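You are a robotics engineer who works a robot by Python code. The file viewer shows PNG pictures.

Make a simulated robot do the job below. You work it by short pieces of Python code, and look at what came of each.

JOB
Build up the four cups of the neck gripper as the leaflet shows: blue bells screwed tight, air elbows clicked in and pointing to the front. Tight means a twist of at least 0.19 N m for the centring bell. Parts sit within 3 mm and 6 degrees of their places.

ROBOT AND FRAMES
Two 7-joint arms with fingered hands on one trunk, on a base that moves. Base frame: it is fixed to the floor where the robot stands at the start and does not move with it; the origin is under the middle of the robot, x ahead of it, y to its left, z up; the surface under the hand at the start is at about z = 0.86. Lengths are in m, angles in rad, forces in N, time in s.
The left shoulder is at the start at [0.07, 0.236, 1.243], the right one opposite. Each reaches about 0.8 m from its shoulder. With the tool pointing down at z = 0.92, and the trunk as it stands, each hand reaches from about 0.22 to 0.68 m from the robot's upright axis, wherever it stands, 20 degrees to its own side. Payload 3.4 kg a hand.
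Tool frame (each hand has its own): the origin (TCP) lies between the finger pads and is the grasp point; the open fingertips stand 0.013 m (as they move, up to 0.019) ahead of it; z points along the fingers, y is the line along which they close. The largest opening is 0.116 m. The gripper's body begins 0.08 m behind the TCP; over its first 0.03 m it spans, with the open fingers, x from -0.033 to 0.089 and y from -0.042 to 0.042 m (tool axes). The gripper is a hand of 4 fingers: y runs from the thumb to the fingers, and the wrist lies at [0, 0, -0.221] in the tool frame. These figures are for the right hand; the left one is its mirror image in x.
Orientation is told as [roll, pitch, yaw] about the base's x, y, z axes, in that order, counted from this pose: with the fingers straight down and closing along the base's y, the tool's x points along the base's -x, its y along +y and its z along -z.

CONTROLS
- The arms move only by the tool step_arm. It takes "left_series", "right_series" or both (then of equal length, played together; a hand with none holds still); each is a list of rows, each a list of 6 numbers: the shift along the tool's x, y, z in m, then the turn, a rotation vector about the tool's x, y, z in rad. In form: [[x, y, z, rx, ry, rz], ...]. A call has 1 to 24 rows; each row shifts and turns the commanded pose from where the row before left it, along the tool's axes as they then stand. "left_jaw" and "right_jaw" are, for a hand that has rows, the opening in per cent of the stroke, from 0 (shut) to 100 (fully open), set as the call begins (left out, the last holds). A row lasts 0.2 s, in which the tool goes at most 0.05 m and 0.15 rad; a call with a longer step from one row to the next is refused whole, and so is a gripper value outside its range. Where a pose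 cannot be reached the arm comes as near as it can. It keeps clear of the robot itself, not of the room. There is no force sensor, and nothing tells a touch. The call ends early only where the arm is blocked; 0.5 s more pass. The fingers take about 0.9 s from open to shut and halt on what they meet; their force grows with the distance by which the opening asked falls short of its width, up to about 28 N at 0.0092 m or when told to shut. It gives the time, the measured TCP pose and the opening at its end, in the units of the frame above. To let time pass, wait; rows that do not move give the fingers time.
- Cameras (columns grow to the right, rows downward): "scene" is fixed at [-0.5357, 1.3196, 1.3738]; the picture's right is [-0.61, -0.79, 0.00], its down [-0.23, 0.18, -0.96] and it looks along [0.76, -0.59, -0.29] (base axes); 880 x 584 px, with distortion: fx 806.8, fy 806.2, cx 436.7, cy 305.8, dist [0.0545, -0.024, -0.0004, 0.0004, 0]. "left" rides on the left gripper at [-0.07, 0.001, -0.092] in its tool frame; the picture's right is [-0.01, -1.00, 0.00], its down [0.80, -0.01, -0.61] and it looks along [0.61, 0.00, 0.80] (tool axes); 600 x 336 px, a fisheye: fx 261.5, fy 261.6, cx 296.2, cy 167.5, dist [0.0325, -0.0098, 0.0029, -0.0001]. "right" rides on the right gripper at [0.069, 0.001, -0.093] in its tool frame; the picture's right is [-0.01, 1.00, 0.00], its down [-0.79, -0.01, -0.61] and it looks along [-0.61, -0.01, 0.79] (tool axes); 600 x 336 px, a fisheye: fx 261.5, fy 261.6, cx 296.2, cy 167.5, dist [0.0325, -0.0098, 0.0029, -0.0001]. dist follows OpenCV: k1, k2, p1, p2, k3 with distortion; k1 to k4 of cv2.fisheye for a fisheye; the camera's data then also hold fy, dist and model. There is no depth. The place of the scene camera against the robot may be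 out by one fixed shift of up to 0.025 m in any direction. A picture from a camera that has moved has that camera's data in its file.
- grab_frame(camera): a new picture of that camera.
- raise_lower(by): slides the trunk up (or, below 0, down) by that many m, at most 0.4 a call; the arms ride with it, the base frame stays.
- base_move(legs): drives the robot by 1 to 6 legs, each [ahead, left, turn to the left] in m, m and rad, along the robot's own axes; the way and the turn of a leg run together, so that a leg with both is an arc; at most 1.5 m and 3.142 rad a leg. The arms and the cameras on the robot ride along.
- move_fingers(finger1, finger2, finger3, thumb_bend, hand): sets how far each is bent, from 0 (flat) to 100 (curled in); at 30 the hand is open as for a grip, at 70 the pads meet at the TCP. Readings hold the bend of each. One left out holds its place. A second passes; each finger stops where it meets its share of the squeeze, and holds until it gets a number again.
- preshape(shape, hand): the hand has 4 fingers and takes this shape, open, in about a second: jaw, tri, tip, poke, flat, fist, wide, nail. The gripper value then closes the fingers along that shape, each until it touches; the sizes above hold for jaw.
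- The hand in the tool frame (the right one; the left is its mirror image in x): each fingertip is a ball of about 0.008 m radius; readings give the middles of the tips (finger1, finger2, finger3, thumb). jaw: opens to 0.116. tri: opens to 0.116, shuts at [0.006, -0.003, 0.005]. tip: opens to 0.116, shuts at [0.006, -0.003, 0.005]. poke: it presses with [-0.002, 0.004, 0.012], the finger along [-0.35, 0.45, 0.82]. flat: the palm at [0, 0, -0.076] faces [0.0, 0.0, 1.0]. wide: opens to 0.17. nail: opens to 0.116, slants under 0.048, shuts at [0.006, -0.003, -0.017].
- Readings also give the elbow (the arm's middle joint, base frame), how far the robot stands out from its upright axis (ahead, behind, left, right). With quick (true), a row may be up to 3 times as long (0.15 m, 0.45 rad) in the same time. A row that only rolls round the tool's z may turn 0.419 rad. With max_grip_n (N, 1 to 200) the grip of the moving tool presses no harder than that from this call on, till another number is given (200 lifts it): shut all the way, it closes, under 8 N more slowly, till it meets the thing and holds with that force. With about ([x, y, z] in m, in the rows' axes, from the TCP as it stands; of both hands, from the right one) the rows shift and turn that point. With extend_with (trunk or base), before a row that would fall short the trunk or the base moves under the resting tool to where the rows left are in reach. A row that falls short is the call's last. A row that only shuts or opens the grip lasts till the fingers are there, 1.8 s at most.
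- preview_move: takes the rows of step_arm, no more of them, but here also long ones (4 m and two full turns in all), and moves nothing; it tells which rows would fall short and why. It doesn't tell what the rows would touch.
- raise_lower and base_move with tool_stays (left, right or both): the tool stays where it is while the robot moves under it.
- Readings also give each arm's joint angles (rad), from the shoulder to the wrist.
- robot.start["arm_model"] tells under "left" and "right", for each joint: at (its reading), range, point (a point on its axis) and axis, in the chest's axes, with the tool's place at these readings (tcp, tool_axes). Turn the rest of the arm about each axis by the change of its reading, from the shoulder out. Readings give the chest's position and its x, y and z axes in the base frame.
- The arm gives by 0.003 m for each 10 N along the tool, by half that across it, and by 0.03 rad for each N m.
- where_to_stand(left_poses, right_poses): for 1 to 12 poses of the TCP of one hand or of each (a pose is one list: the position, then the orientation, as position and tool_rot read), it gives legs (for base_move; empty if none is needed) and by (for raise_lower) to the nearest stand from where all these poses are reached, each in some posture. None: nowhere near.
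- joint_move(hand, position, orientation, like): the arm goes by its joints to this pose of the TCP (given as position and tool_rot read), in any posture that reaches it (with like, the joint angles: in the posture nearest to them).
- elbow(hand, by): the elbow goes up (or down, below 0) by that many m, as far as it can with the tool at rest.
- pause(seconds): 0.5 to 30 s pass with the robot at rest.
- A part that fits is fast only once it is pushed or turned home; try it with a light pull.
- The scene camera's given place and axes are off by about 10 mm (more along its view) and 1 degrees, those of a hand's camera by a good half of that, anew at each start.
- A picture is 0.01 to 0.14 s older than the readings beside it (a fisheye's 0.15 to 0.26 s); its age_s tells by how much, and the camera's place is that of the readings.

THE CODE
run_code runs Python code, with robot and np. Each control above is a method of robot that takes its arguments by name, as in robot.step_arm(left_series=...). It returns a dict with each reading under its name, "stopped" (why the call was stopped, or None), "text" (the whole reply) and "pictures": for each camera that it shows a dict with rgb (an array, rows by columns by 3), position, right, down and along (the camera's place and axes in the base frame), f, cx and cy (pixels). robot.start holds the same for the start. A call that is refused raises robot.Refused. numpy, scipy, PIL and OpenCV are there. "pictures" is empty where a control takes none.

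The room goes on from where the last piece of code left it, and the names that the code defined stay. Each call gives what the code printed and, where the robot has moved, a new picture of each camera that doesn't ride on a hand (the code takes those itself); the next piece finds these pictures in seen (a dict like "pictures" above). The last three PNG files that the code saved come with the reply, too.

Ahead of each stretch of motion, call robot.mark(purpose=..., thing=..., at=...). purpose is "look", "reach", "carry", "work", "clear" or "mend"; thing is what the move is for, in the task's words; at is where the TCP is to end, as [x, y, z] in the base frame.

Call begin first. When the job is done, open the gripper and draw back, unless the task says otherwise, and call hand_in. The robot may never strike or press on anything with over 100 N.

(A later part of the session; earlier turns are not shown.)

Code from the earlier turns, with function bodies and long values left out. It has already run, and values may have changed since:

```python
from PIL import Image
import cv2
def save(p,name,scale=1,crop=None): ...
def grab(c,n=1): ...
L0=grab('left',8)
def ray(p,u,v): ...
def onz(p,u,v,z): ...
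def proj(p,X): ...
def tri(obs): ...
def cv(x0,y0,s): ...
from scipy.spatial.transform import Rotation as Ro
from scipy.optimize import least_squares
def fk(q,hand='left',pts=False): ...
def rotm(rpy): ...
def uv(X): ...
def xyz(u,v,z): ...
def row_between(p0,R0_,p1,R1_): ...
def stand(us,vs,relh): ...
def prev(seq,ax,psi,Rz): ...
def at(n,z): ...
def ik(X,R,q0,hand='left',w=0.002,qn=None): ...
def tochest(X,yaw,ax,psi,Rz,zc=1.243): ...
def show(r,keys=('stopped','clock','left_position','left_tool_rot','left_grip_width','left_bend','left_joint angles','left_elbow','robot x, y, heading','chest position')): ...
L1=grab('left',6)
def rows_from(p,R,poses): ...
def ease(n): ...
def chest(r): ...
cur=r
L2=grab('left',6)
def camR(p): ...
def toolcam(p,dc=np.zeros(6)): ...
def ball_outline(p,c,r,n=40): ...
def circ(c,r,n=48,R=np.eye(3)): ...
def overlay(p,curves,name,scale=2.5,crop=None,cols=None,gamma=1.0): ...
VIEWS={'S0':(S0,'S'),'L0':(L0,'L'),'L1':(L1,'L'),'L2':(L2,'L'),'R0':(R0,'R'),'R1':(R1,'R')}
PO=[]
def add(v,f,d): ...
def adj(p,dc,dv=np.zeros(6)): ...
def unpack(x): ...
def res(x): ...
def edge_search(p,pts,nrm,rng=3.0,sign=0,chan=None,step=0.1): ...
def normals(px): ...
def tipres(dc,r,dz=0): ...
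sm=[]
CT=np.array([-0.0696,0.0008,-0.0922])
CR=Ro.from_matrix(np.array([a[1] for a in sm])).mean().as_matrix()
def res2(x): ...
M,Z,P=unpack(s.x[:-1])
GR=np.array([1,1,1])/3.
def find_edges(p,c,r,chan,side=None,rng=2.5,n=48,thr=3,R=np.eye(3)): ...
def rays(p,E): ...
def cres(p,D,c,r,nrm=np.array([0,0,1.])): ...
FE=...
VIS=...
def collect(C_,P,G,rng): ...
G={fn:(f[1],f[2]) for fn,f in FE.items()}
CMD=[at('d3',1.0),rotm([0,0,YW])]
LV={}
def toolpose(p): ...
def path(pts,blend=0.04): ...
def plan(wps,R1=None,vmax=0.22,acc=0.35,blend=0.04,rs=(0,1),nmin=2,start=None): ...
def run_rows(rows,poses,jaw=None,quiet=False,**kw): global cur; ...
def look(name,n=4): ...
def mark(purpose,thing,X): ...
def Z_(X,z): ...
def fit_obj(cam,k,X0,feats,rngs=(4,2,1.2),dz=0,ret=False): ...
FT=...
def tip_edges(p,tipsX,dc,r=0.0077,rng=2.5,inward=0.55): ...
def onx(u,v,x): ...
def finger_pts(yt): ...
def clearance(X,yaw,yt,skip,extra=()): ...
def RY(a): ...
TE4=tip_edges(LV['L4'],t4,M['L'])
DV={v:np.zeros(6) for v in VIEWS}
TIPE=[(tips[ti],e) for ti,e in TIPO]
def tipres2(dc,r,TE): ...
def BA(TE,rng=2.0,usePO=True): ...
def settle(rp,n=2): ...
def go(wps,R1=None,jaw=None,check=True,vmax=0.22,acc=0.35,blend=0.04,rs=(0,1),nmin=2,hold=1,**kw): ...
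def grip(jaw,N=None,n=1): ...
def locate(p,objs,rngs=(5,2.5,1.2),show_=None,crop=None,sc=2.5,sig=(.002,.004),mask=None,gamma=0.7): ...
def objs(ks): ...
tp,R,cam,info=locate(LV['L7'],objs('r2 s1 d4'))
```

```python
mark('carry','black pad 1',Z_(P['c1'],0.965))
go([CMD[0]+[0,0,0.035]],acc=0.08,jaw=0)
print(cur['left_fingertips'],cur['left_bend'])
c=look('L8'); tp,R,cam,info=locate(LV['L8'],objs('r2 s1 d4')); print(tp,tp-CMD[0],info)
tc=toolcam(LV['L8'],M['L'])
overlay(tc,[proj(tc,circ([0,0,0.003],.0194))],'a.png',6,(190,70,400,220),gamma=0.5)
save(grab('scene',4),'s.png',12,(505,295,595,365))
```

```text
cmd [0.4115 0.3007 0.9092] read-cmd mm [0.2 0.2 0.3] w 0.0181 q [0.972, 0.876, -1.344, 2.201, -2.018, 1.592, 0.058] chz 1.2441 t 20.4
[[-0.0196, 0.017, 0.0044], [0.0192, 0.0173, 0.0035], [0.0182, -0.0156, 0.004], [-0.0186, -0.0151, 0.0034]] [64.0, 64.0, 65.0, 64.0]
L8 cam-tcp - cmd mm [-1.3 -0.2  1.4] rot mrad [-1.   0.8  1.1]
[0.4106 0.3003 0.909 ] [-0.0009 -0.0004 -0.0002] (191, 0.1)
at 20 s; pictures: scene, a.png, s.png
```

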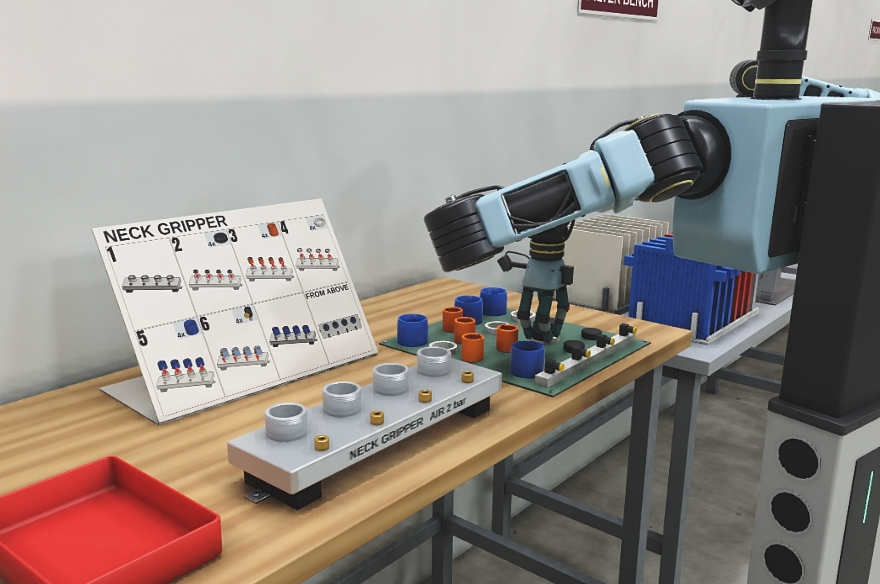

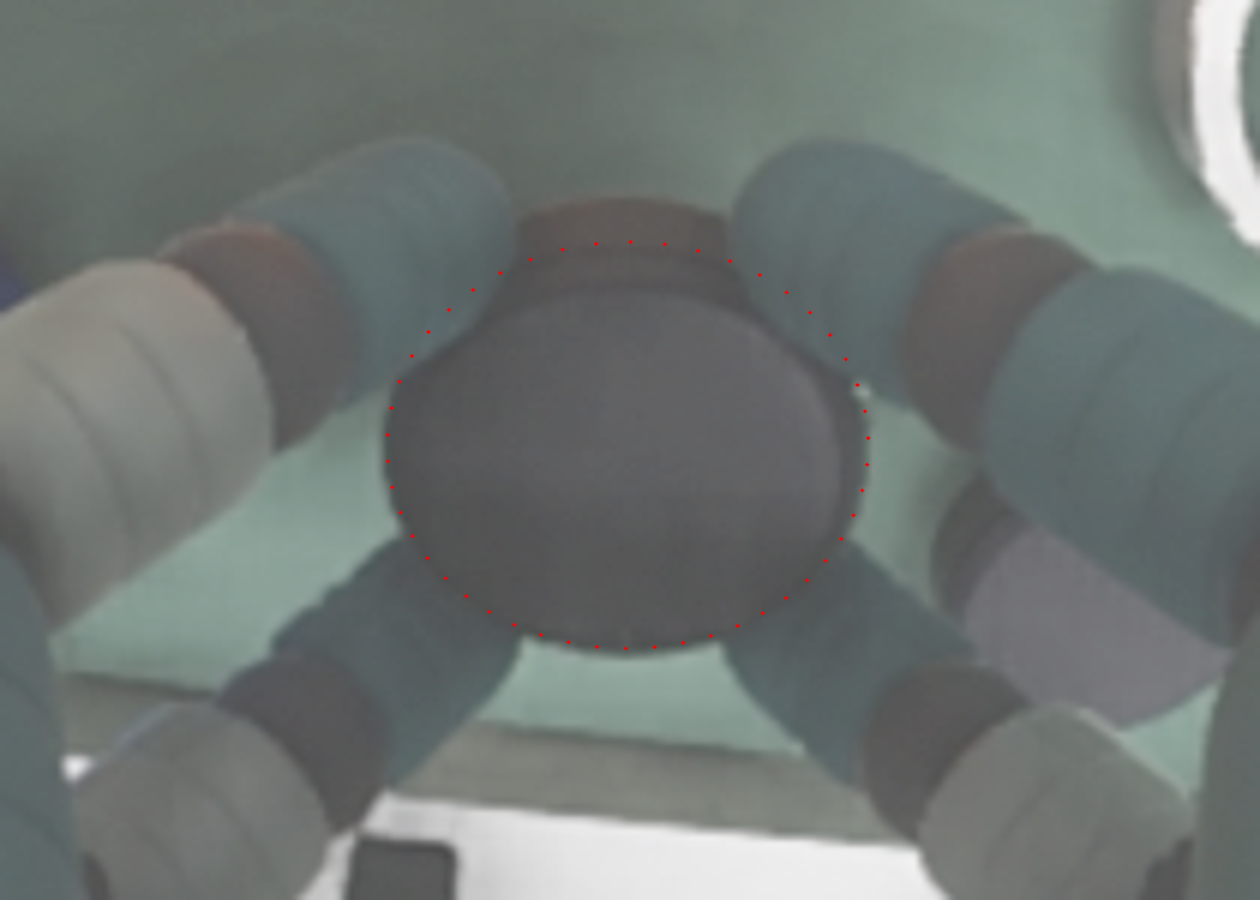

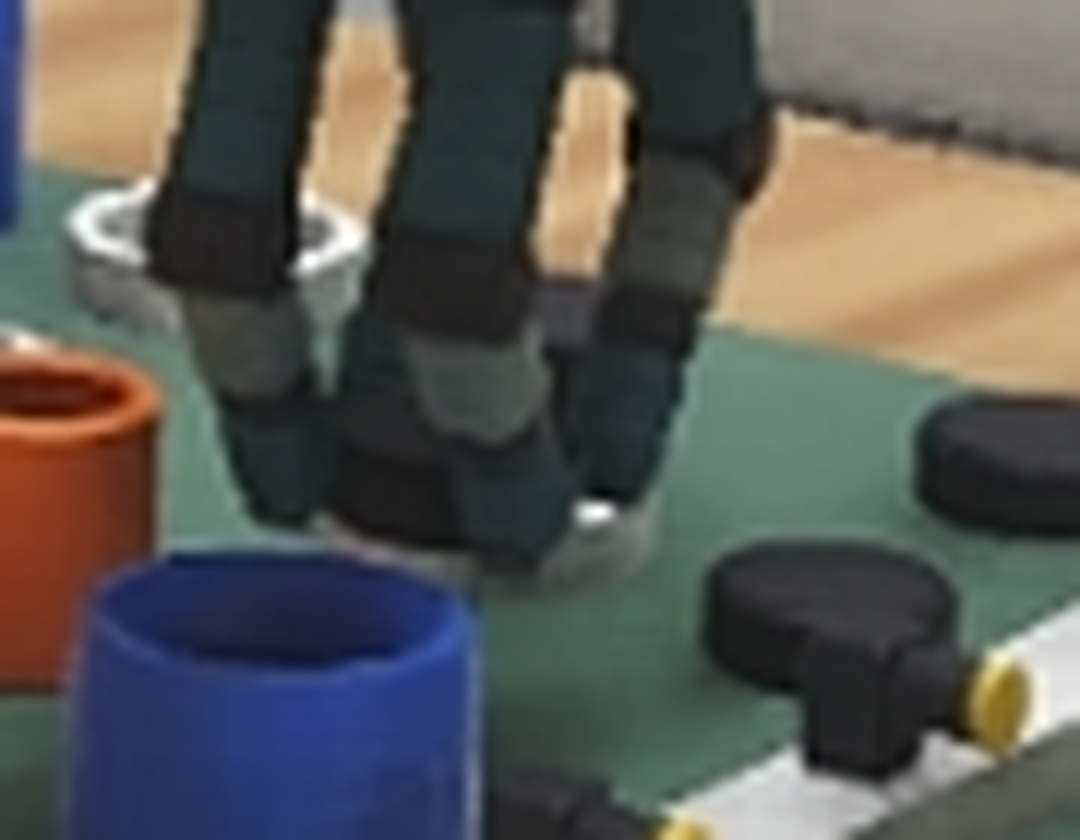

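```python
go([Z_(CMD[0],0.995),Z_(P['c1'],0.998)],RY(0),hold=2,blend=0.05)
print(cur['left_fingertips'],cur['left_elbow'])
c=look('L9')
overlay(c,[proj(c,circ(P[k],G[fn][0])) for k in P if k[0] in 'cp' for fn in FT[k[0]]],'a.png',2.5)
```

```text
cmd [0.2882 0.8746 0.998 ] read-cmd mm [-0.2 -0.7  0. ] w 0.0173 q [1.063, 1.901, -1.386, 1.211, -1.316, 1.349, -2.054] chz 1.2462 t 26.1
[[-0.019, 0.016, 0.0027], [0.0199, 0.0162, 0.0041], [0.0182, -0.0156, 0.004], [-0.0186, -0.0151, 0.0034]] [0.0777, 0.6564, 1.2816]
L9 cam-tcp - cmd mm [-1.5 -0.3  1.8] rot mrad [2.  3.8 3.9]
at 26 s; pictures: scene, a.png
```

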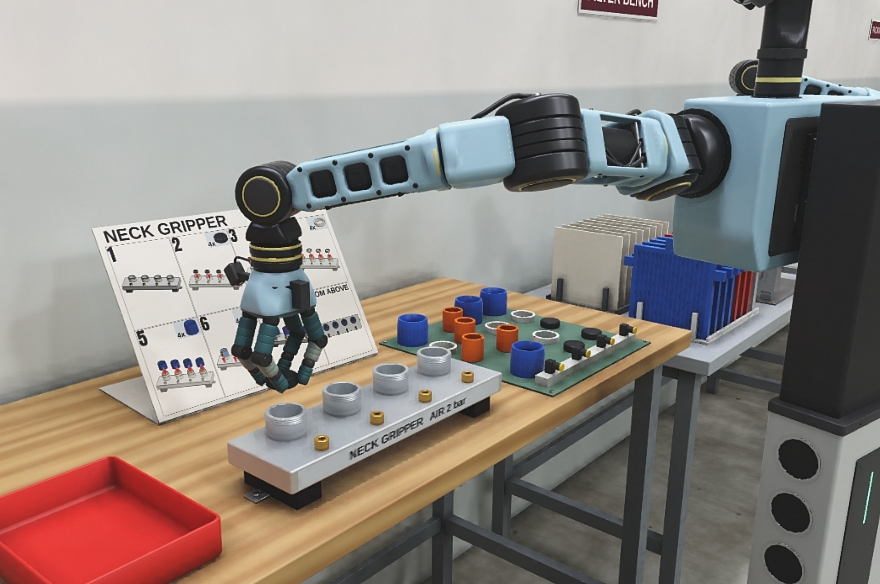

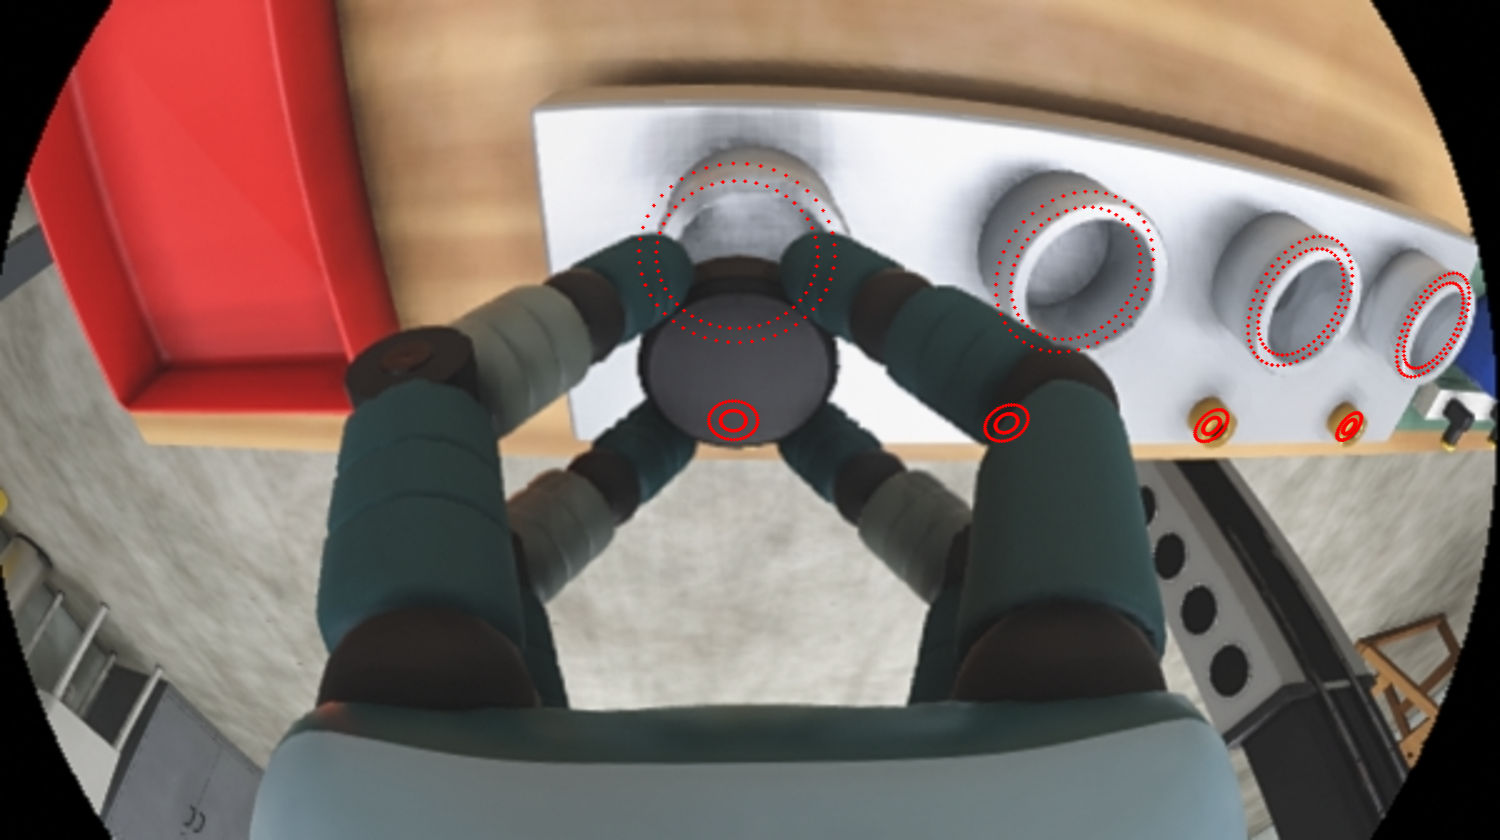

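```python
sm2=[(rotm(p['read']['left_tool_rot']).T@(p['position']-np.array(p['read']['left_position'])),rotm(p['read']['left_tool_rot']).T@camR(p)) for p in LV.values()]+sm[:2]
A=np.array([a[0] for a in sm2]); print(A.mean(0),A.std(0),len(A))
CTn=A.mean(0); CRn=Ro.from_matrix(np.array([a[1] for a in sm2])).mean().as_matrix(); print(Ro.from_matrix(CR.T@CRn).as_rotvec())
tc=toolcam(L0,M['L']); CT,CR=CTn,CRn
M['L']=np.r_[CR.T@(tc['position']-CT),Ro.from_matrix(CR.T@camR(tc)).as_rotvec()]
def hand_mask(p,held=None,grow=0.0015):
    tc=toolcam(p,M['L']); m=np.zeros(p['rgb'].shape[:2],np.uint8)
    def fill(px): cv2.fillConvexPoly(m,np.round(cv2.convexHull(px.astype(np.float32))[:,0]*16).astype(np.int32),1,8,4)
    for t in p['read']['left_fingertips']:
        K,FP=finger_pts(abs(t[1])); FP=FP[(np.sign(FP[:,0])==np.sign(t[0]))&(np.sign(FP[:,1])==np.sign(t[1]))]
        for a,b in zip(FP[:-1],FP[1:]): fill(proj(tc,np.vstack([ball_outline(tc,a[:3],a[3]+grow,16),ball_outline(tc,b[:3],b[3]+grow,16)])))
    if held: r_,z0,z1=held; fill(proj(tc,np.vstack([circ([0,0,z0],r_+grow),circ([0,0,z1],r_+grow)])))
    m[275:]=1; p['mask']=m; return m
_fe=find_edges
def find_edges(p,c,r,chan,side=None,rng=2.5,n=48,thr=3,R=np.eye(3),nomask=False):
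    E=_fe(p,c,r,chan,side,rng,n,thr,R)
    if 'mask' in p and len(E) and not nomask:
        ij=np.round(E).astype(int); E=E[p['mask'][ij[:,1].clip(0,p['mask'].shape[0]-1),ij[:,0].clip(0,p['mask'].shape[1]-1)]==0]
    return E
HELD={'d':(.0195,.002,.0145)}
for v in ['L2','L3','L4','L5','L6']: hand_mask(LV[v])
for v in ['L7','L8','L9']: hand_mask(LV[v],HELD['d'])
L0['mask']=L1['mask']=L2['mask']=LV['L2']['mask']
FE['c_bot']=('c',.0255,.920,GR,'near'); G['c_bot']=(.0255,.920); FT['c']=['c_ti','c_to','c_bot']
tp,R,cam,info=locate(LV['L9'],objs('c1 c2 c3 c4 p3 p4'),rngs=(7,4,2,1.5),sig=(.005,.005),show_='a.png',crop=(220,40,600,200),sc=4,gamma=1)
print(tp,tp-CMD[0],Ro.from_matrix(R@CMD[1].T).as_rotvec(),info)
im=LV['L9']['rgb'].copy(); im[...,0]=np.where(LV['L9']['mask'],im[...,0]//2+100,im[...,0]); Image.fromarray(im).resize((1200,672)).save('b.png')
```

```text
[-0.0691  0.0012 -0.0928] [0.0008 0.0008 0.0008] 10
[-0.0008  0.0005  0.0014]
[0.2879 0.879  0.9972] [-0.0003  0.0044 -0.0008] [-0.0005  0.007   0.0048] (469, 0.19)
at 26 s; pictures: a.png, b.png
```

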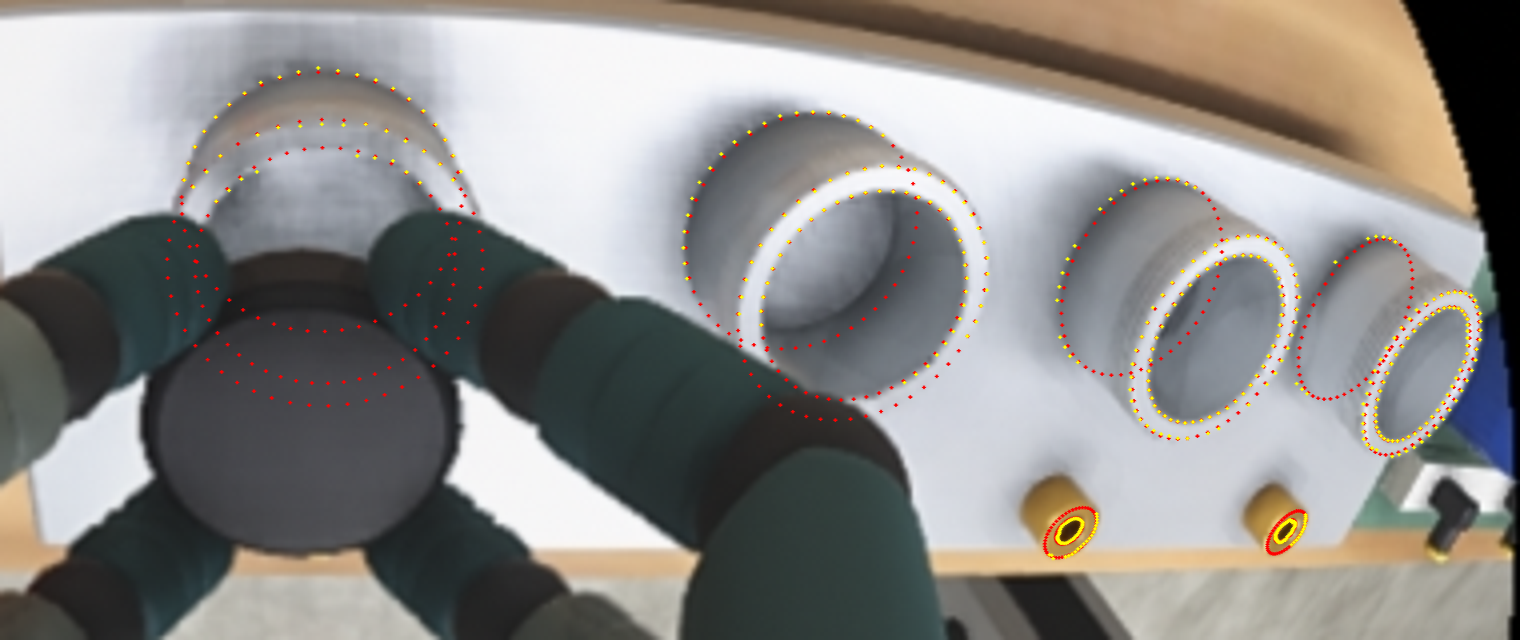

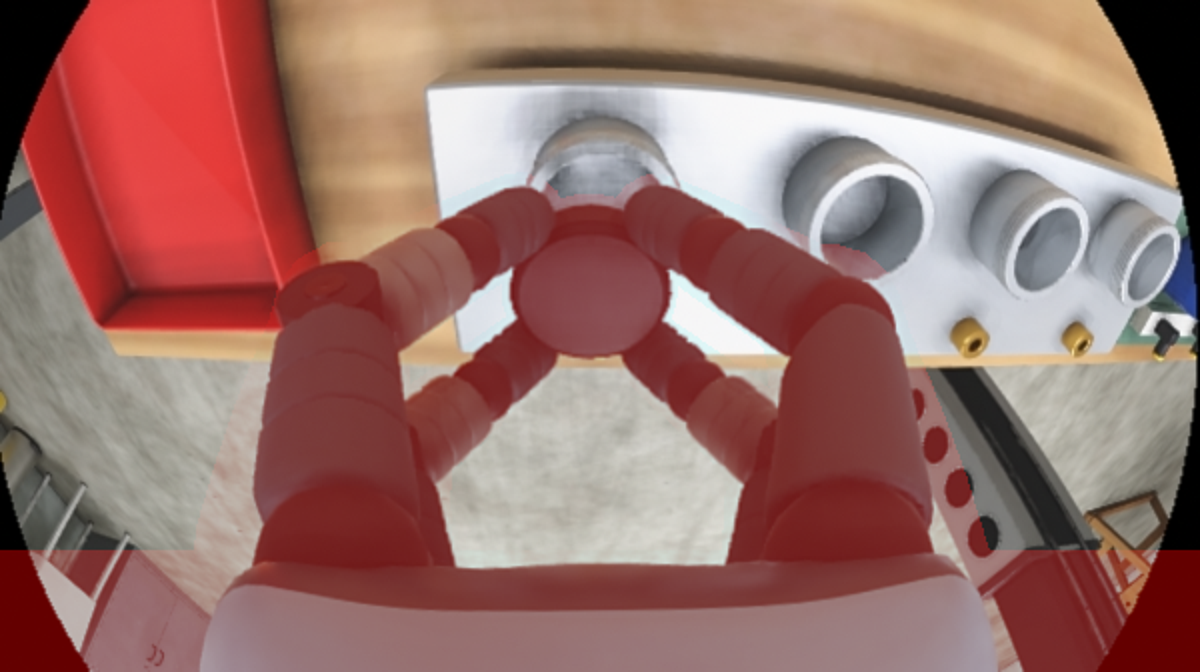

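```python
def fused(p,usecmd=True):
    tp,tR=toolpose(p); ps=[tp,np.array(p['read']['left_position'])]; Rs=[tR,rotm(p['read']['left_tool_rot'])]
    if usecmd: ps.append(p['cmd'][0]); Rs.append(p['cmd'][1])
    t=np.mean(ps,0); R=Ro.from_matrix(np.array(Rs)).mean().as_matrix(); q=dict(p); q['position']=t+R@CT; q['right'],q['down'],q['along']=(R@CR).T; return q
def addview(v,vis,usecmd=True,sig=(.005,.005)):
    q=fused(LV[v],usecmd); VIEWS[v]=(q,'L'); VIS[v]=vis
    tp,R,cam,info=locate(q,objs(vis),rngs=(7,4,2,1.5),sig=sig)
    c0=adj(q,M['L']); DV[v]=np.r_[cam['position']-c0['position'],Ro.from_matrix(camR(cam)@camR(c0).T).as_rotvec()]
for v,vis,uc in [('L2',VIS['L2'],True),('L3',VIS['L3'],True),('L8','r2 s1 d4',True),('L6','d3 r2 s1 d4',False),('L9','c1 c2 c3 c4 p3 p4',True)]: addview(v,vis,uc)
VIEWS.pop('L4'); VIS.pop('L4'); DV.pop('L4')
TE4=[(t,e[np.abs(tipres2(M['L'],.0078,[(t,e)]))<1.6]) for t,e in TE4 if len(e)]
BA(TIPE+TE4,1.5)
print({k:(v*1e3).round(1) for k,v in DV.items()}); print({k:np.round(v,4) for k,v in G.items()})
for k in P: print(k,P[k],uv(P[k]))
```

```text
L [ 0.      0.0067 -0.0077 -0.0016  0.0119  0.002 ] sd [0.0002 0.0003 0.0004 0.0016 0.0014 0.0013] rtip 0.0078028749533833345 med 0.1739013079792925
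{'S0': array([0., 0., 0., 0., 0., 0.]), 'L0': array([-0.1,  0.1,  0.6, -0.7,  0. , -0.3]), 'L1': array([-0.7, -2.9,  0.7,  0.3,  0. ,  0.3]), 'L2': array([ 1.2, -1. , -0.7, -0.2, -1.1, -0.9]), 'R0': array([ 0.1,  0.6, -0.1,  0.5, -0.1,  0.6]), 'R1': array([-0.1, -0.7,  0.1, -1.2, -0.2, -0.6]), 'L3': array([ 0.7,  0.2, -0.2,  1.5,  1.6, -1.1]), 'L8': array([-0.6, -0.1, -0.1, -0.1, -0.4,  1.1]), 'L6': array([-0.5,  0.9,  0.4, -0.1,  0.2,  0.4]), 'L9': array([ 0.3,  0.9, -0.9,  0.4,  1. ,  1.1])}
{'d_to': array([0.0192, 0.8759]), 'd_bot': array([0.0193, 0.8648]), 'r_to': array([0.0254, 0.8749]), 'r_ti': array([0.0203, 0.8748]), 'r_bot': array([0.0254, 0.8638]), 's_to': array([0.0197, 0.9046]), 's_ti': array([0.0149, 0.9045]), 's_bot': array([0.0195, 0.8647]), 'b_to': array([0.0268, 0.91  ]), 'b_bot': array([0.0281, 0.863 ]), 'c_ti': array([0.0205, 0.9488]), 'c_to': array([0.025 , 0.9489]), 'p_ti': array([0.0041, 0.932 ]), 'p_to': array([0.008 , 0.9328]), 'c_bot': array([0.0255, 0.9195])}
d1 [0.4249 0.1526 0.8759] [0.4475 0.0594 0.8759]
d2 [0.3935 0.2347 0.8759] [0.4342 0.1463 0.8759]
d3 [0.4116 0.3002 0.8759] [0.4657 0.2065 0.8759]
d4 [0.5186 0.1693 0.8759] [0.5427 0.0559 0.8759]
r1 [0.5853 0.1798 0.8749] [0.6101 0.052  0.8749]
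r2 [0.4636 0.2373 0.8749] [0.5033 0.134  0.8749]
r3 [0.5601 0.2729 0.8749] [0.6051 0.1483 0.8749]
r4 [0.5292 0.4329 0.8749] [0.6087 0.3113 0.8749]
s1 [0.4701 0.3303 0.9046] [0.5293 0.2235 0.9046]
s2 [0.4685 0.414  0.9046] [0.5454 0.3057 0.9046]
s3 [0.5503 0.3646 0.9046] [0.6149 0.24   0.9046]
b1 [0.36   0.3832 0.9066] [0.4328 0.2985 0.9066]
b2 [0.6588 0.1957 0.91  ] [0.6853 0.0521 0.91  ]
b4 [0.6045 0.4452 0.91  ] [0.685  0.3074 0.91  ]
s4 [0.6168 0.3406 0.9046] [0.6749 0.2026 0.9046]
b3 [0.639 0.279 0.91 ] [0.6836 0.1376 0.91  ]
c1 [0.2888 0.8707 0.9489] [0.4663 0.79   0.9489]
c2 [0.309  0.7782 0.9489] [0.4664 0.6953 0.9489]
c3 [0.3291 0.6857 0.9489] [0.4666 0.6007 0.9489]
c4 [0.3493 0.5933 0.9489] [0.4668 0.5061 0.9489]
p1 [0.226  0.8573 0.9328] [0.4021 0.7902 0.9328]
p2 [0.2463 0.7647 0.9328] [0.4023 0.6954 0.9328]
p3 [0.2663 0.6725 0.9328] [0.4024 0.601  0.9328]
p4 [0.2866 0.5799 0.9328] [0.4027 0.5062 0.9328]
e1 [0.309  0.3814 0.897 ] [0.3826 0.3075 0.897 ]
e2 [0.3275 0.2979 0.897 ] [0.383  0.2219 0.897 ]
e3 [0.3463 0.2148 0.897 ] [0.3839 0.1368 0.897 ]
e4 [0.3631 0.1308 0.897 ] [0.3825 0.0512 0.897 ]
at 26 s; pictures: none, as the robot has not moved
```

```python
import inspect
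SIG={'L0':.004,'L1':.004,'R0':.004,'R1':.004}
from scipy.sparse import lil_matrix
def BA(TE,rng=2.0):
    C_={v:adj(p,M[m],DV[v]) for v,(p,m) in VIEWS.items()}
    O=collect(C_,P,G,rng); vs=[v for v in VIEWS if VIEWS[v][1]!='S']; ks=[k for k in P if k[0]!='e' and k!='b1']; fs=list(FE)
    x0=np.r_[M['S'],M['L'],M['R'],0.0077,np.concatenate([DV[v] for v in vs]),np.concatenate([P[k][:2] for k in ks]),np.concatenate([G[f] for f in fs])]
    def un(x):
        M_={'S':x[:6],'L':x[6:12],'R':x[12:18]}; i=19; D={v:np.zeros(6) for v in VIEWS}
        for v in vs: D[v]=x[i:i+6]; i+=6
        P_={}
        for k in ks: P_[k]=x[i:i+2]; i+=2
        G_={f:x[i+2*j:i+2*j+2] for j,f in enumerate(fs)}; return M_,D,P_,G_
    def f(x):
        M_,D,P_,G_=un(x); C={v:adj(p,M_[m],D[v]) for v,(p,m) in VIEWS.items()}
        o=[cres(C[v],Dr,np.r_[P_[k],G_[fn][1]],G_[fn][0])/0.9 for v,k,fn,E,Dr in O]
        o+=[(proj(C[v],np.r_[P_[k],G_[k[0]+'_to'][1]])[0]-px)/0.7 for v,k,px in PO if k!='b1' and v[0] in 'RS']
        o+=[tipres2(M_['L'],x[18],TE)/1.2,[(x[18]-.008)/.0005],M_['S']/np.r_[[.02]*3,[.015]*3],M_['L']/np.r_[[.005]*3,[.008]*3],M_['R']/np.r_[[.005]*3,[.008]*3]]
        o+=[D[v]/np.r_[[SIG.get(v,.0006)]*2,.0007,[.002]*3] for v in vs]
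        return np.concatenate(o)
    ss=least_squares(f,x0,loss='soft_l1',x_scale=1e-3,max_nfev=12); M_,D,P_,G_=un(ss.x)
    M.update(M_); DV.update(D)
    for f_ in fs: G[f_]=tuple(G_[f_])
    for k in ks: P[k]=np.r_[P_[k],G[k[0]+'_to'][1]]
    print('L',M['L'],'med',np.median(np.abs(ss.fun)))
BA(TIPE+TE4,1.5)
print({k:(v*1e3).round(1) for k,v in DV.items()}); print({k:np.round(v,4) for k,v in G.items()})
for k in P:
    if k[0] in 'cpd': print(k,P[k],uv(P[k]))
def held_fit(p,feats,c0,rngs=(4,2,1.2),tilt=False,show_=None,sigz=0.001,use=None,thr=2):
    """feats: (r, depth below the part's top, chan, side); returns top centre in the tool frame"""
    tc=toolcam(p,M['L']); tc.pop('mask',None); fm=hand_mask(dict(p),None,0.0); x=np.r_[c0,0,0]
    for rng in rngs:
        oo=[]; Rr=Ro.from_rotvec([x[3],x[4],0]).as_matrix()
        for r_,d,ch,side in feats:
            E=find_edges(tc,x[:3]+Rr[:,2]*d,r_,ch,side,rng,n=72,thr=thr,R=Rr)
            if len(E):
                ij=np.round(E).astype(int); keep=fm[ij[:,1],ij[:,0]]==0
                if use: keep=use(E,keep)
                E=E[keep]
            if len(E)>2: oo.append((r_,d,rays(tc,E),E))
        def f(x):
            n_=Ro.from_rotvec([x[3],x[4],0]).as_matrix()[:,2]
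            return np.r_[np.concatenate([cres(tc,D,x[:3]+n_*d,r_,n_) for r_,d,D,E in oo])/0.5,(x[2]-c0[2])/sigz,x[3:]/(0.05 if tilt else 0.003)]
        ss=least_squares(f,x,loss='cauchy',x_scale=1e-3); x=ss.x
    Rr=Ro.from_rotvec([x[3],x[4],0]).as_matrix()
    if show_: overlay(tc,[proj(tc,circ(x[:3]+Rr[:,2]*o[1],o[0],48,Rr)) for o in oo]+[o[3] for o in oo],show_,6,(190,40,400,220),cols=[(255,0,0)]*len(oo)+[(255,255,0)]*len(oo),gamma=0.6)
    return x,(len(ss.fun)-3,round(float(np.median(np.abs(ss.fun[:-3]))*0.5),2))
HF={'d':[(G['d_to'][0],0,GR,'far'),(G['d_bot'][0],G['d_to'][1]-G['d_bot'][1],GR,'near')]}
print(held_fit(LV['L9'],HF['d'],[0,0,.0025],show_='a.png',tilt=True)); print(held_fit(LV['L9'],HF['d'],[0,0,.0025]))
print(held_fit(LV['L8'],HF['d'],[0,0,.0025]))
tp,R,cam,info=locate(fused(LV['L9']),objs('c1 c2 c3 c4 p3 p4')); print(tp,tp-CMD[0],Ro.from_matrix(R@CMD[1].T).as_rotvec(),info)
print(fit_obj(cam,'c1',P['c1'],FT['c']),P['c1'])
```

```text
L [ 0.0001  0.0068 -0.0077 -0.0007  0.0118  0.0017] med 0.18997391519646478
{'S0': array([0., 0., 0., 0., 0., 0.]), 'L0': array([-0.5, -0.2,  0.4, -0.6, -0.1, -0.2]), 'L1': array([-1.4, -3.8,  0.7,  1. , -0.6,  0.3]), 'L2': array([ 0.9, -1.2, -0.7, -0.4, -1.7, -0.8]), 'R0': array([-0.2,  1.1, -0.2, -0.6,  0.1,  0.2]), 'R1': array([-0.8, -1.9,  0.1,  0.1, -0.5, -0.2]), 'L3': array([ 0.5,  0.1, -0.1,  1.2,  1. , -0.9]), 'L8': array([-0.8, -0.2, -0. , -0.1, -0.1,  0.9]), 'L6': array([-0.6,  0.9,  0.5, -0.1,  0.4,  0.3]), 'L9': array([ 0.1,  0.1, -0.7,  0.3,  1. ,  1.3])}
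{'d_to': array([0.0192, 0.8761]), 'd_bot': array([0.0193, 0.8651]), 'r_to': array([0.0254, 0.8751]), 'r_ti': array([0.0203, 0.875 ]), 'r_bot': array([0.0254, 0.864 ]), 's_to': array([0.0197, 0.9048]), 's_ti': array([0.0149, 0.9047]), 's_bot': array([0.0195, 0.865 ]), 'b_to': array([0.0268, 0.9101]), 'b_bot': array([0.0281, 0.8632]), 'c_ti': array([0.0205, 0.949 ]), 'c_to': array([0.0249, 0.9491]), 'p_ti': array([0.0041, 0.9322]), 'p_to': array([0.008 , 0.9329]), 'c_bot': array([0.0254, 0.9194])}
d1 [0.4247 0.1529 0.8761] [0.4474 0.0597 0.8761]
d2 [0.3934 0.2348 0.8761] [0.4341 0.1464 0.8761]
d3 [0.4114 0.3002 0.8761] [0.4656 0.2065 0.8761]
d4 [0.5183 0.1696 0.8761] [0.5424 0.0562 0.8761]
c1 [0.2886 0.8699 0.9491] [0.4659 0.7893 0.9491]
c2 [0.3088 0.7775 0.9491] [0.4661 0.6947 0.9491]
c3 [0.3289 0.6851 0.9491] [0.4662 0.6001 0.9491]
c4 [0.3491 0.5928 0.9491] [0.4665 0.5056 0.9491]
p1 [0.2258 0.8565 0.9329] [0.4017 0.7894 0.9329]
p2 [0.2462 0.764  0.9329] [0.402  0.6947 0.9329]
p3 [0.2662 0.6719 0.9329] [0.4022 0.6004 0.9329]
p4 [0.2865 0.5794 0.9329] [0.4025 0.5058 0.9329]
(array([ 0.0002, -0.0004,  0.0018, -0.028 , -0.0093]), (26, 0.14))
(array([ 0.0003, -0.0003,  0.002 , -0.    , -0.0002]), (25, 0.19))
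(array([ 0.0008, -0.    ,  0.0024,  0.0002, -0.0005]), (27, 0.14))
[0.2879 0.8743 0.9977] [-0.0003 -0.0004 -0.0003] [0.0023 0.0033 0.005 ] (481, 0.18)
(array([0.2885, 0.87  ]), 41, np.float64(0.1)) [0.2886 0.8699 0.9491]
at 26 s; pictures: a.png
```

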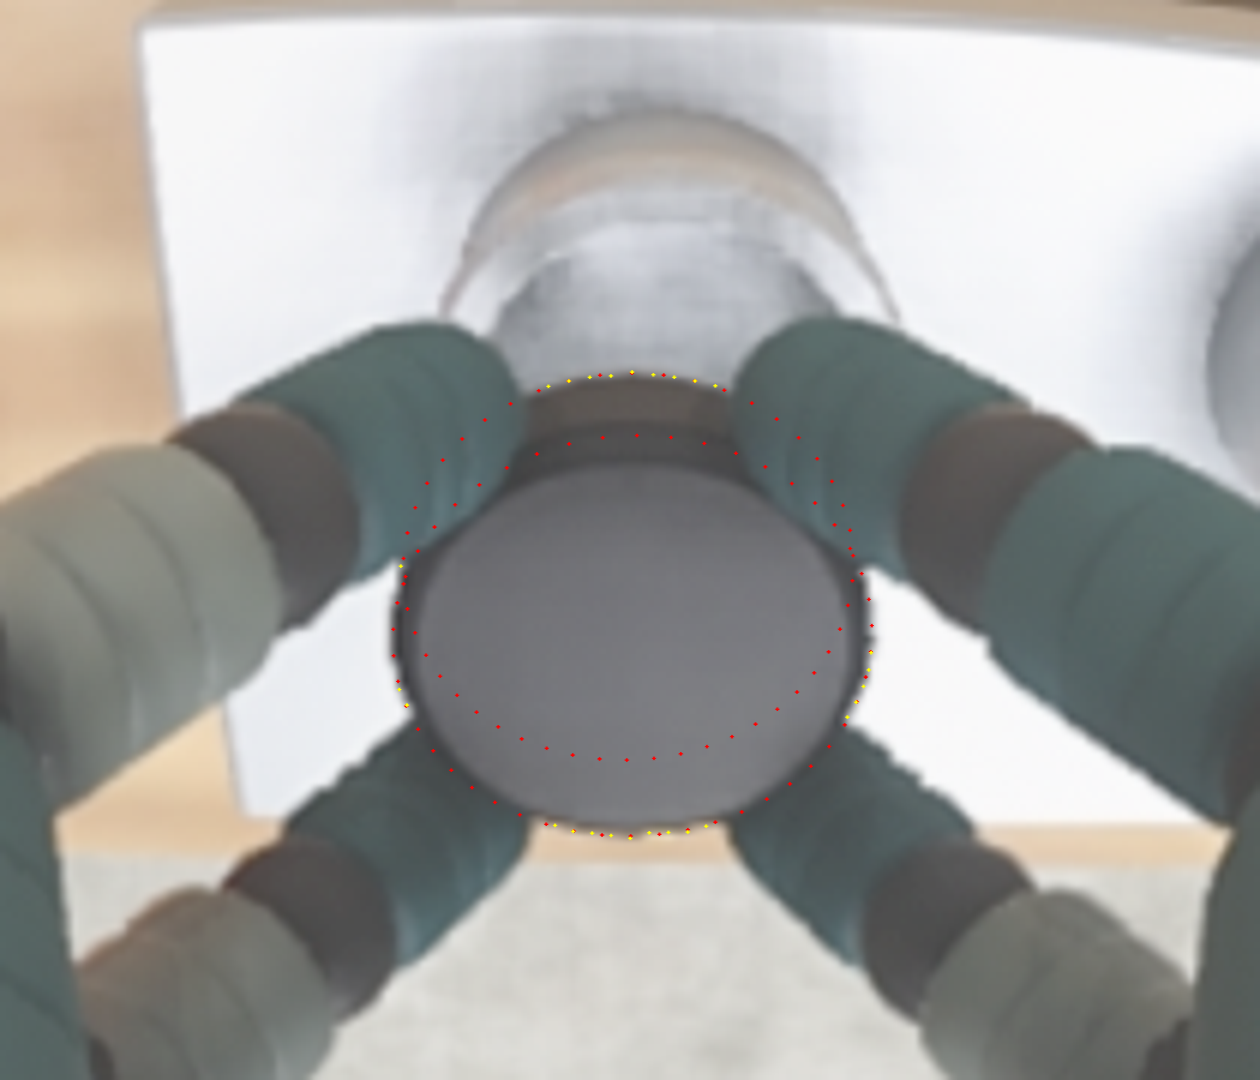

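```python
hx,_=held_fit(LV['L9'],HF['d'],[0,0,.0025])
part=tp+R@(hx[:3]+[0,0,.011]); dl=P['c1'][:2]-part[:2]; print(dl)
tgt=np.r_[CMD[0][:2]+dl,0.9618]
go([Z_(tgt,0.978),tgt],acc=0.08,blend=0.012,hold=2)
c=look('L10'); hand_mask(LV['L10'],HELD['d'])
tp,R,cam,info=locate(fused(LV['L10']),objs('c1 c2 c3 c4 p3 p4'),show_='a.png'); hx,i2=held_fit(LV['L10'],HF['d'],[0,0,.0025])
print(tp,tp-CMD[0],info,hx,i2,'off mm',((tp+R@(hx[:3]+[0,0,.011])-P['c1'])*1e3).round(1))
save(grab('scene',4),'s.png',12,(245,370,335,445))
```

```text
[ 0.0009 -0.0041]
cmd [0.2891 0.8706 0.9618] read-cmd mm [ 0.6 -0.1  1.2] w 0.0173 q [1.044, 1.873, -1.48, 1.211, -1.271, 1.239, -2.063] chz 1.2448 t 28.6
L10 cam-tcp - cmd mm [-0.2 -0.8  2.1] rot mrad [ 2.6 -3.  -0.6]
[0.2879 0.8697 0.9631] [-0.0012 -0.0008  0.0013] (388, 0.18) [ 0.0001 -0.0001  0.0016 -0.0002 -0.0004] (24, 0.18) off mm [-0.7 -0.3  1.4]
at 29 s; pictures: scene, a.png, s.png
```

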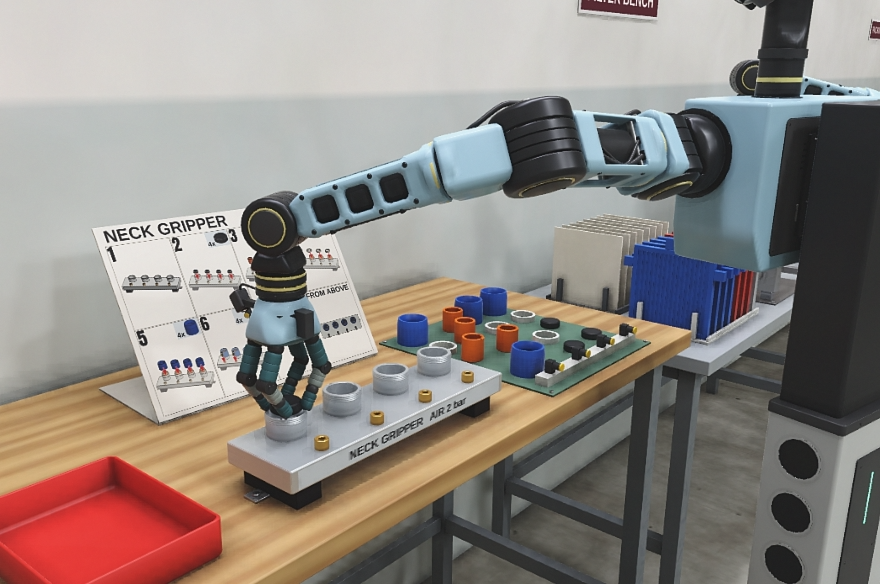

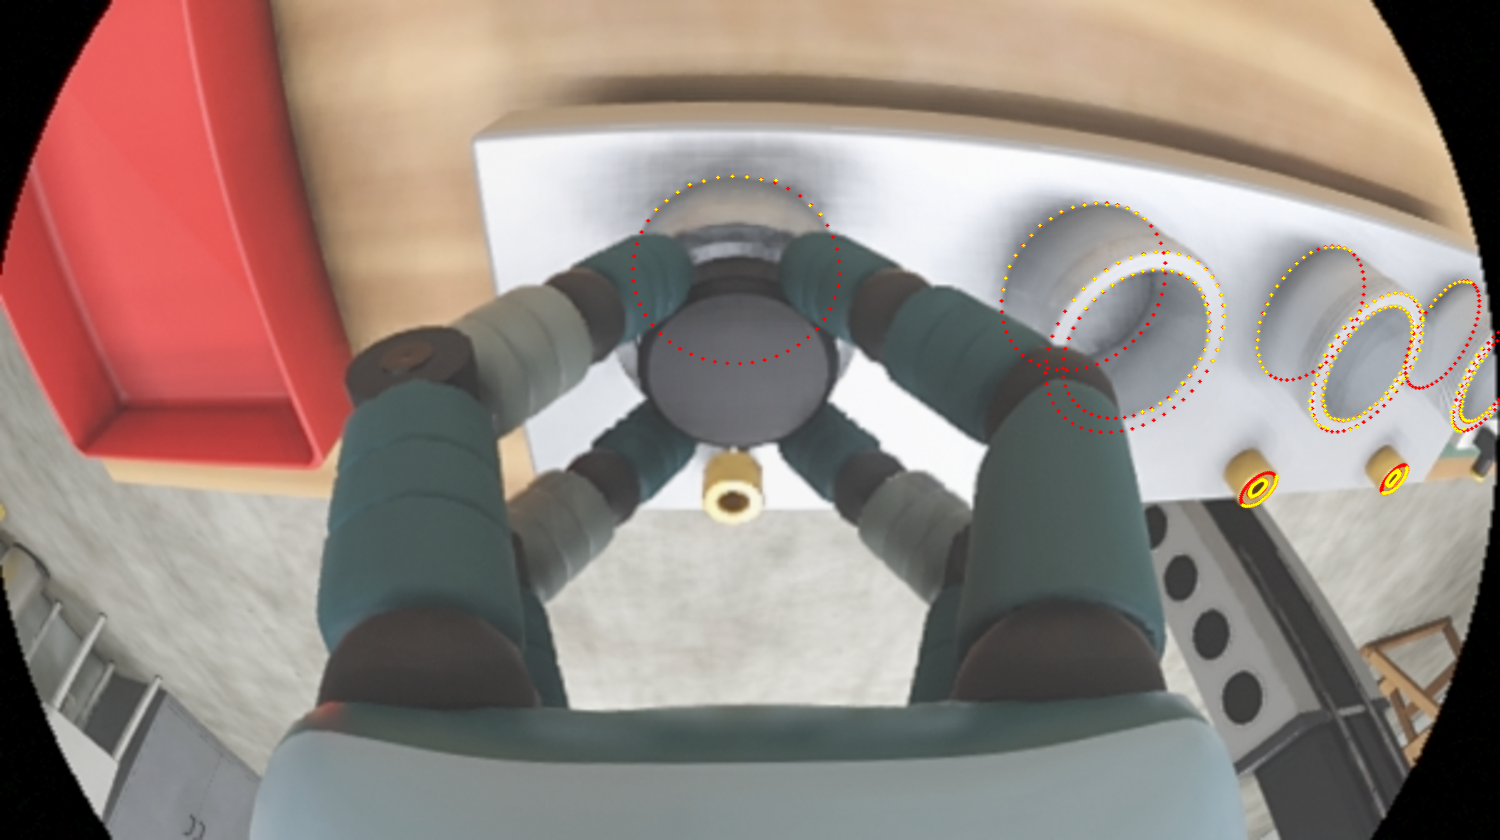

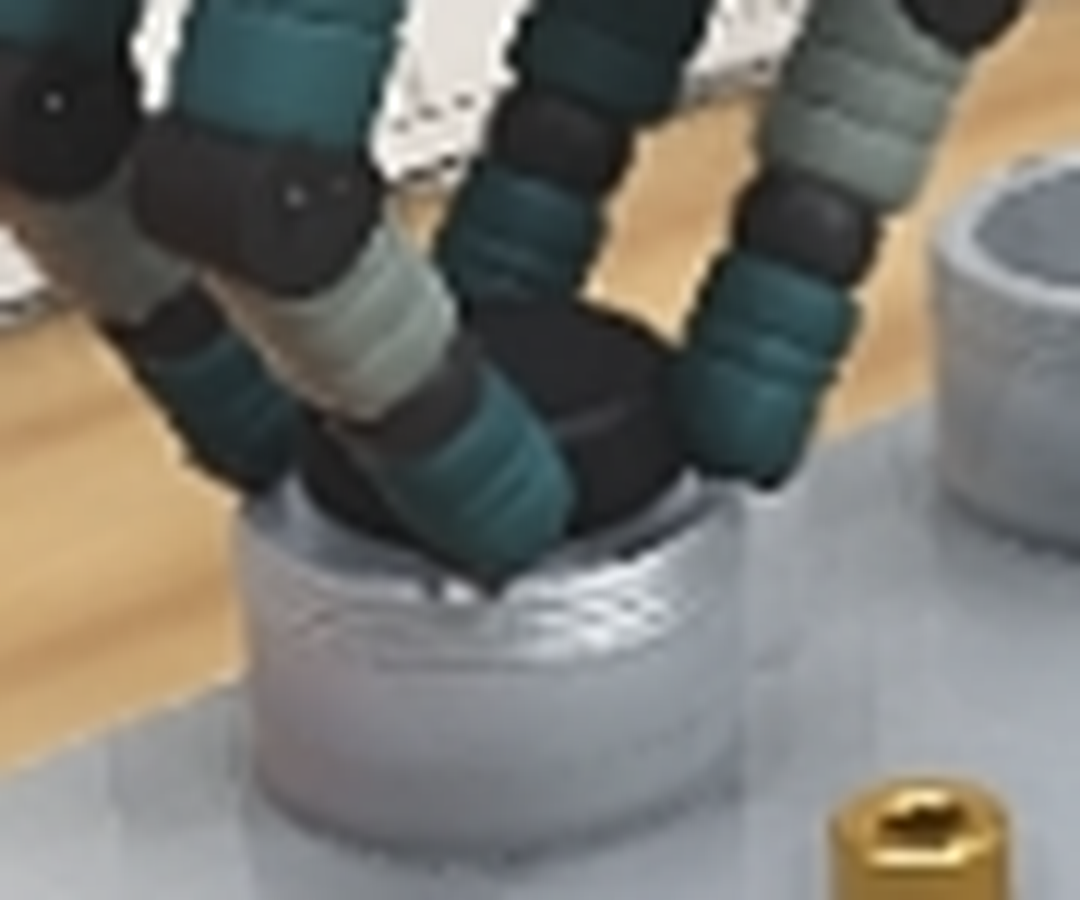

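```python
go([CMD[0]+[0.0006,0.0003,-0.0022]],nmin=1,hold=0)
mark('clear','black pad 1',CMD[0]+[0,0,0.04])
grip(34)
c=look('L11'); save(LV['L11'],'a.png',5,(170,50,420,230))
save(grab('scene',4),'s.png',12,(245,370,335,445))
```

```text
cmd [0.2897 0.8709 0.9596] read-cmd mm [-0.  -0.6  3.4] w 0.0173 q [1.044, 1.869, -1.482, 1.208, -1.269, 1.237, -2.063] chz 1.2446 t 29.4
cmd [0.2897 0.8709 0.9596] read-cmd mm [-0.5 -0.3 -0.4] w 0.0403 q [1.042, 1.864, -1.487, 1.206, -1.269, 1.232, -2.066] chz 1.2459 t 30.8
  tips [[-0.0192, 0.0294, 0.0045], [0.0185, 0.0274, 0.0049], [0.0188, -0.028, 0.0046], [-0.019, -0.028, 0.0034]] [56.0, 56.0, 56.0, 56.0]
L11 cam-tcp - cmd mm [ 0.  -0.7 -0.1] rot mrad [ 1.5  1.5 -2.9]
at 31 s; pictures: scene, a.png, s.png
```

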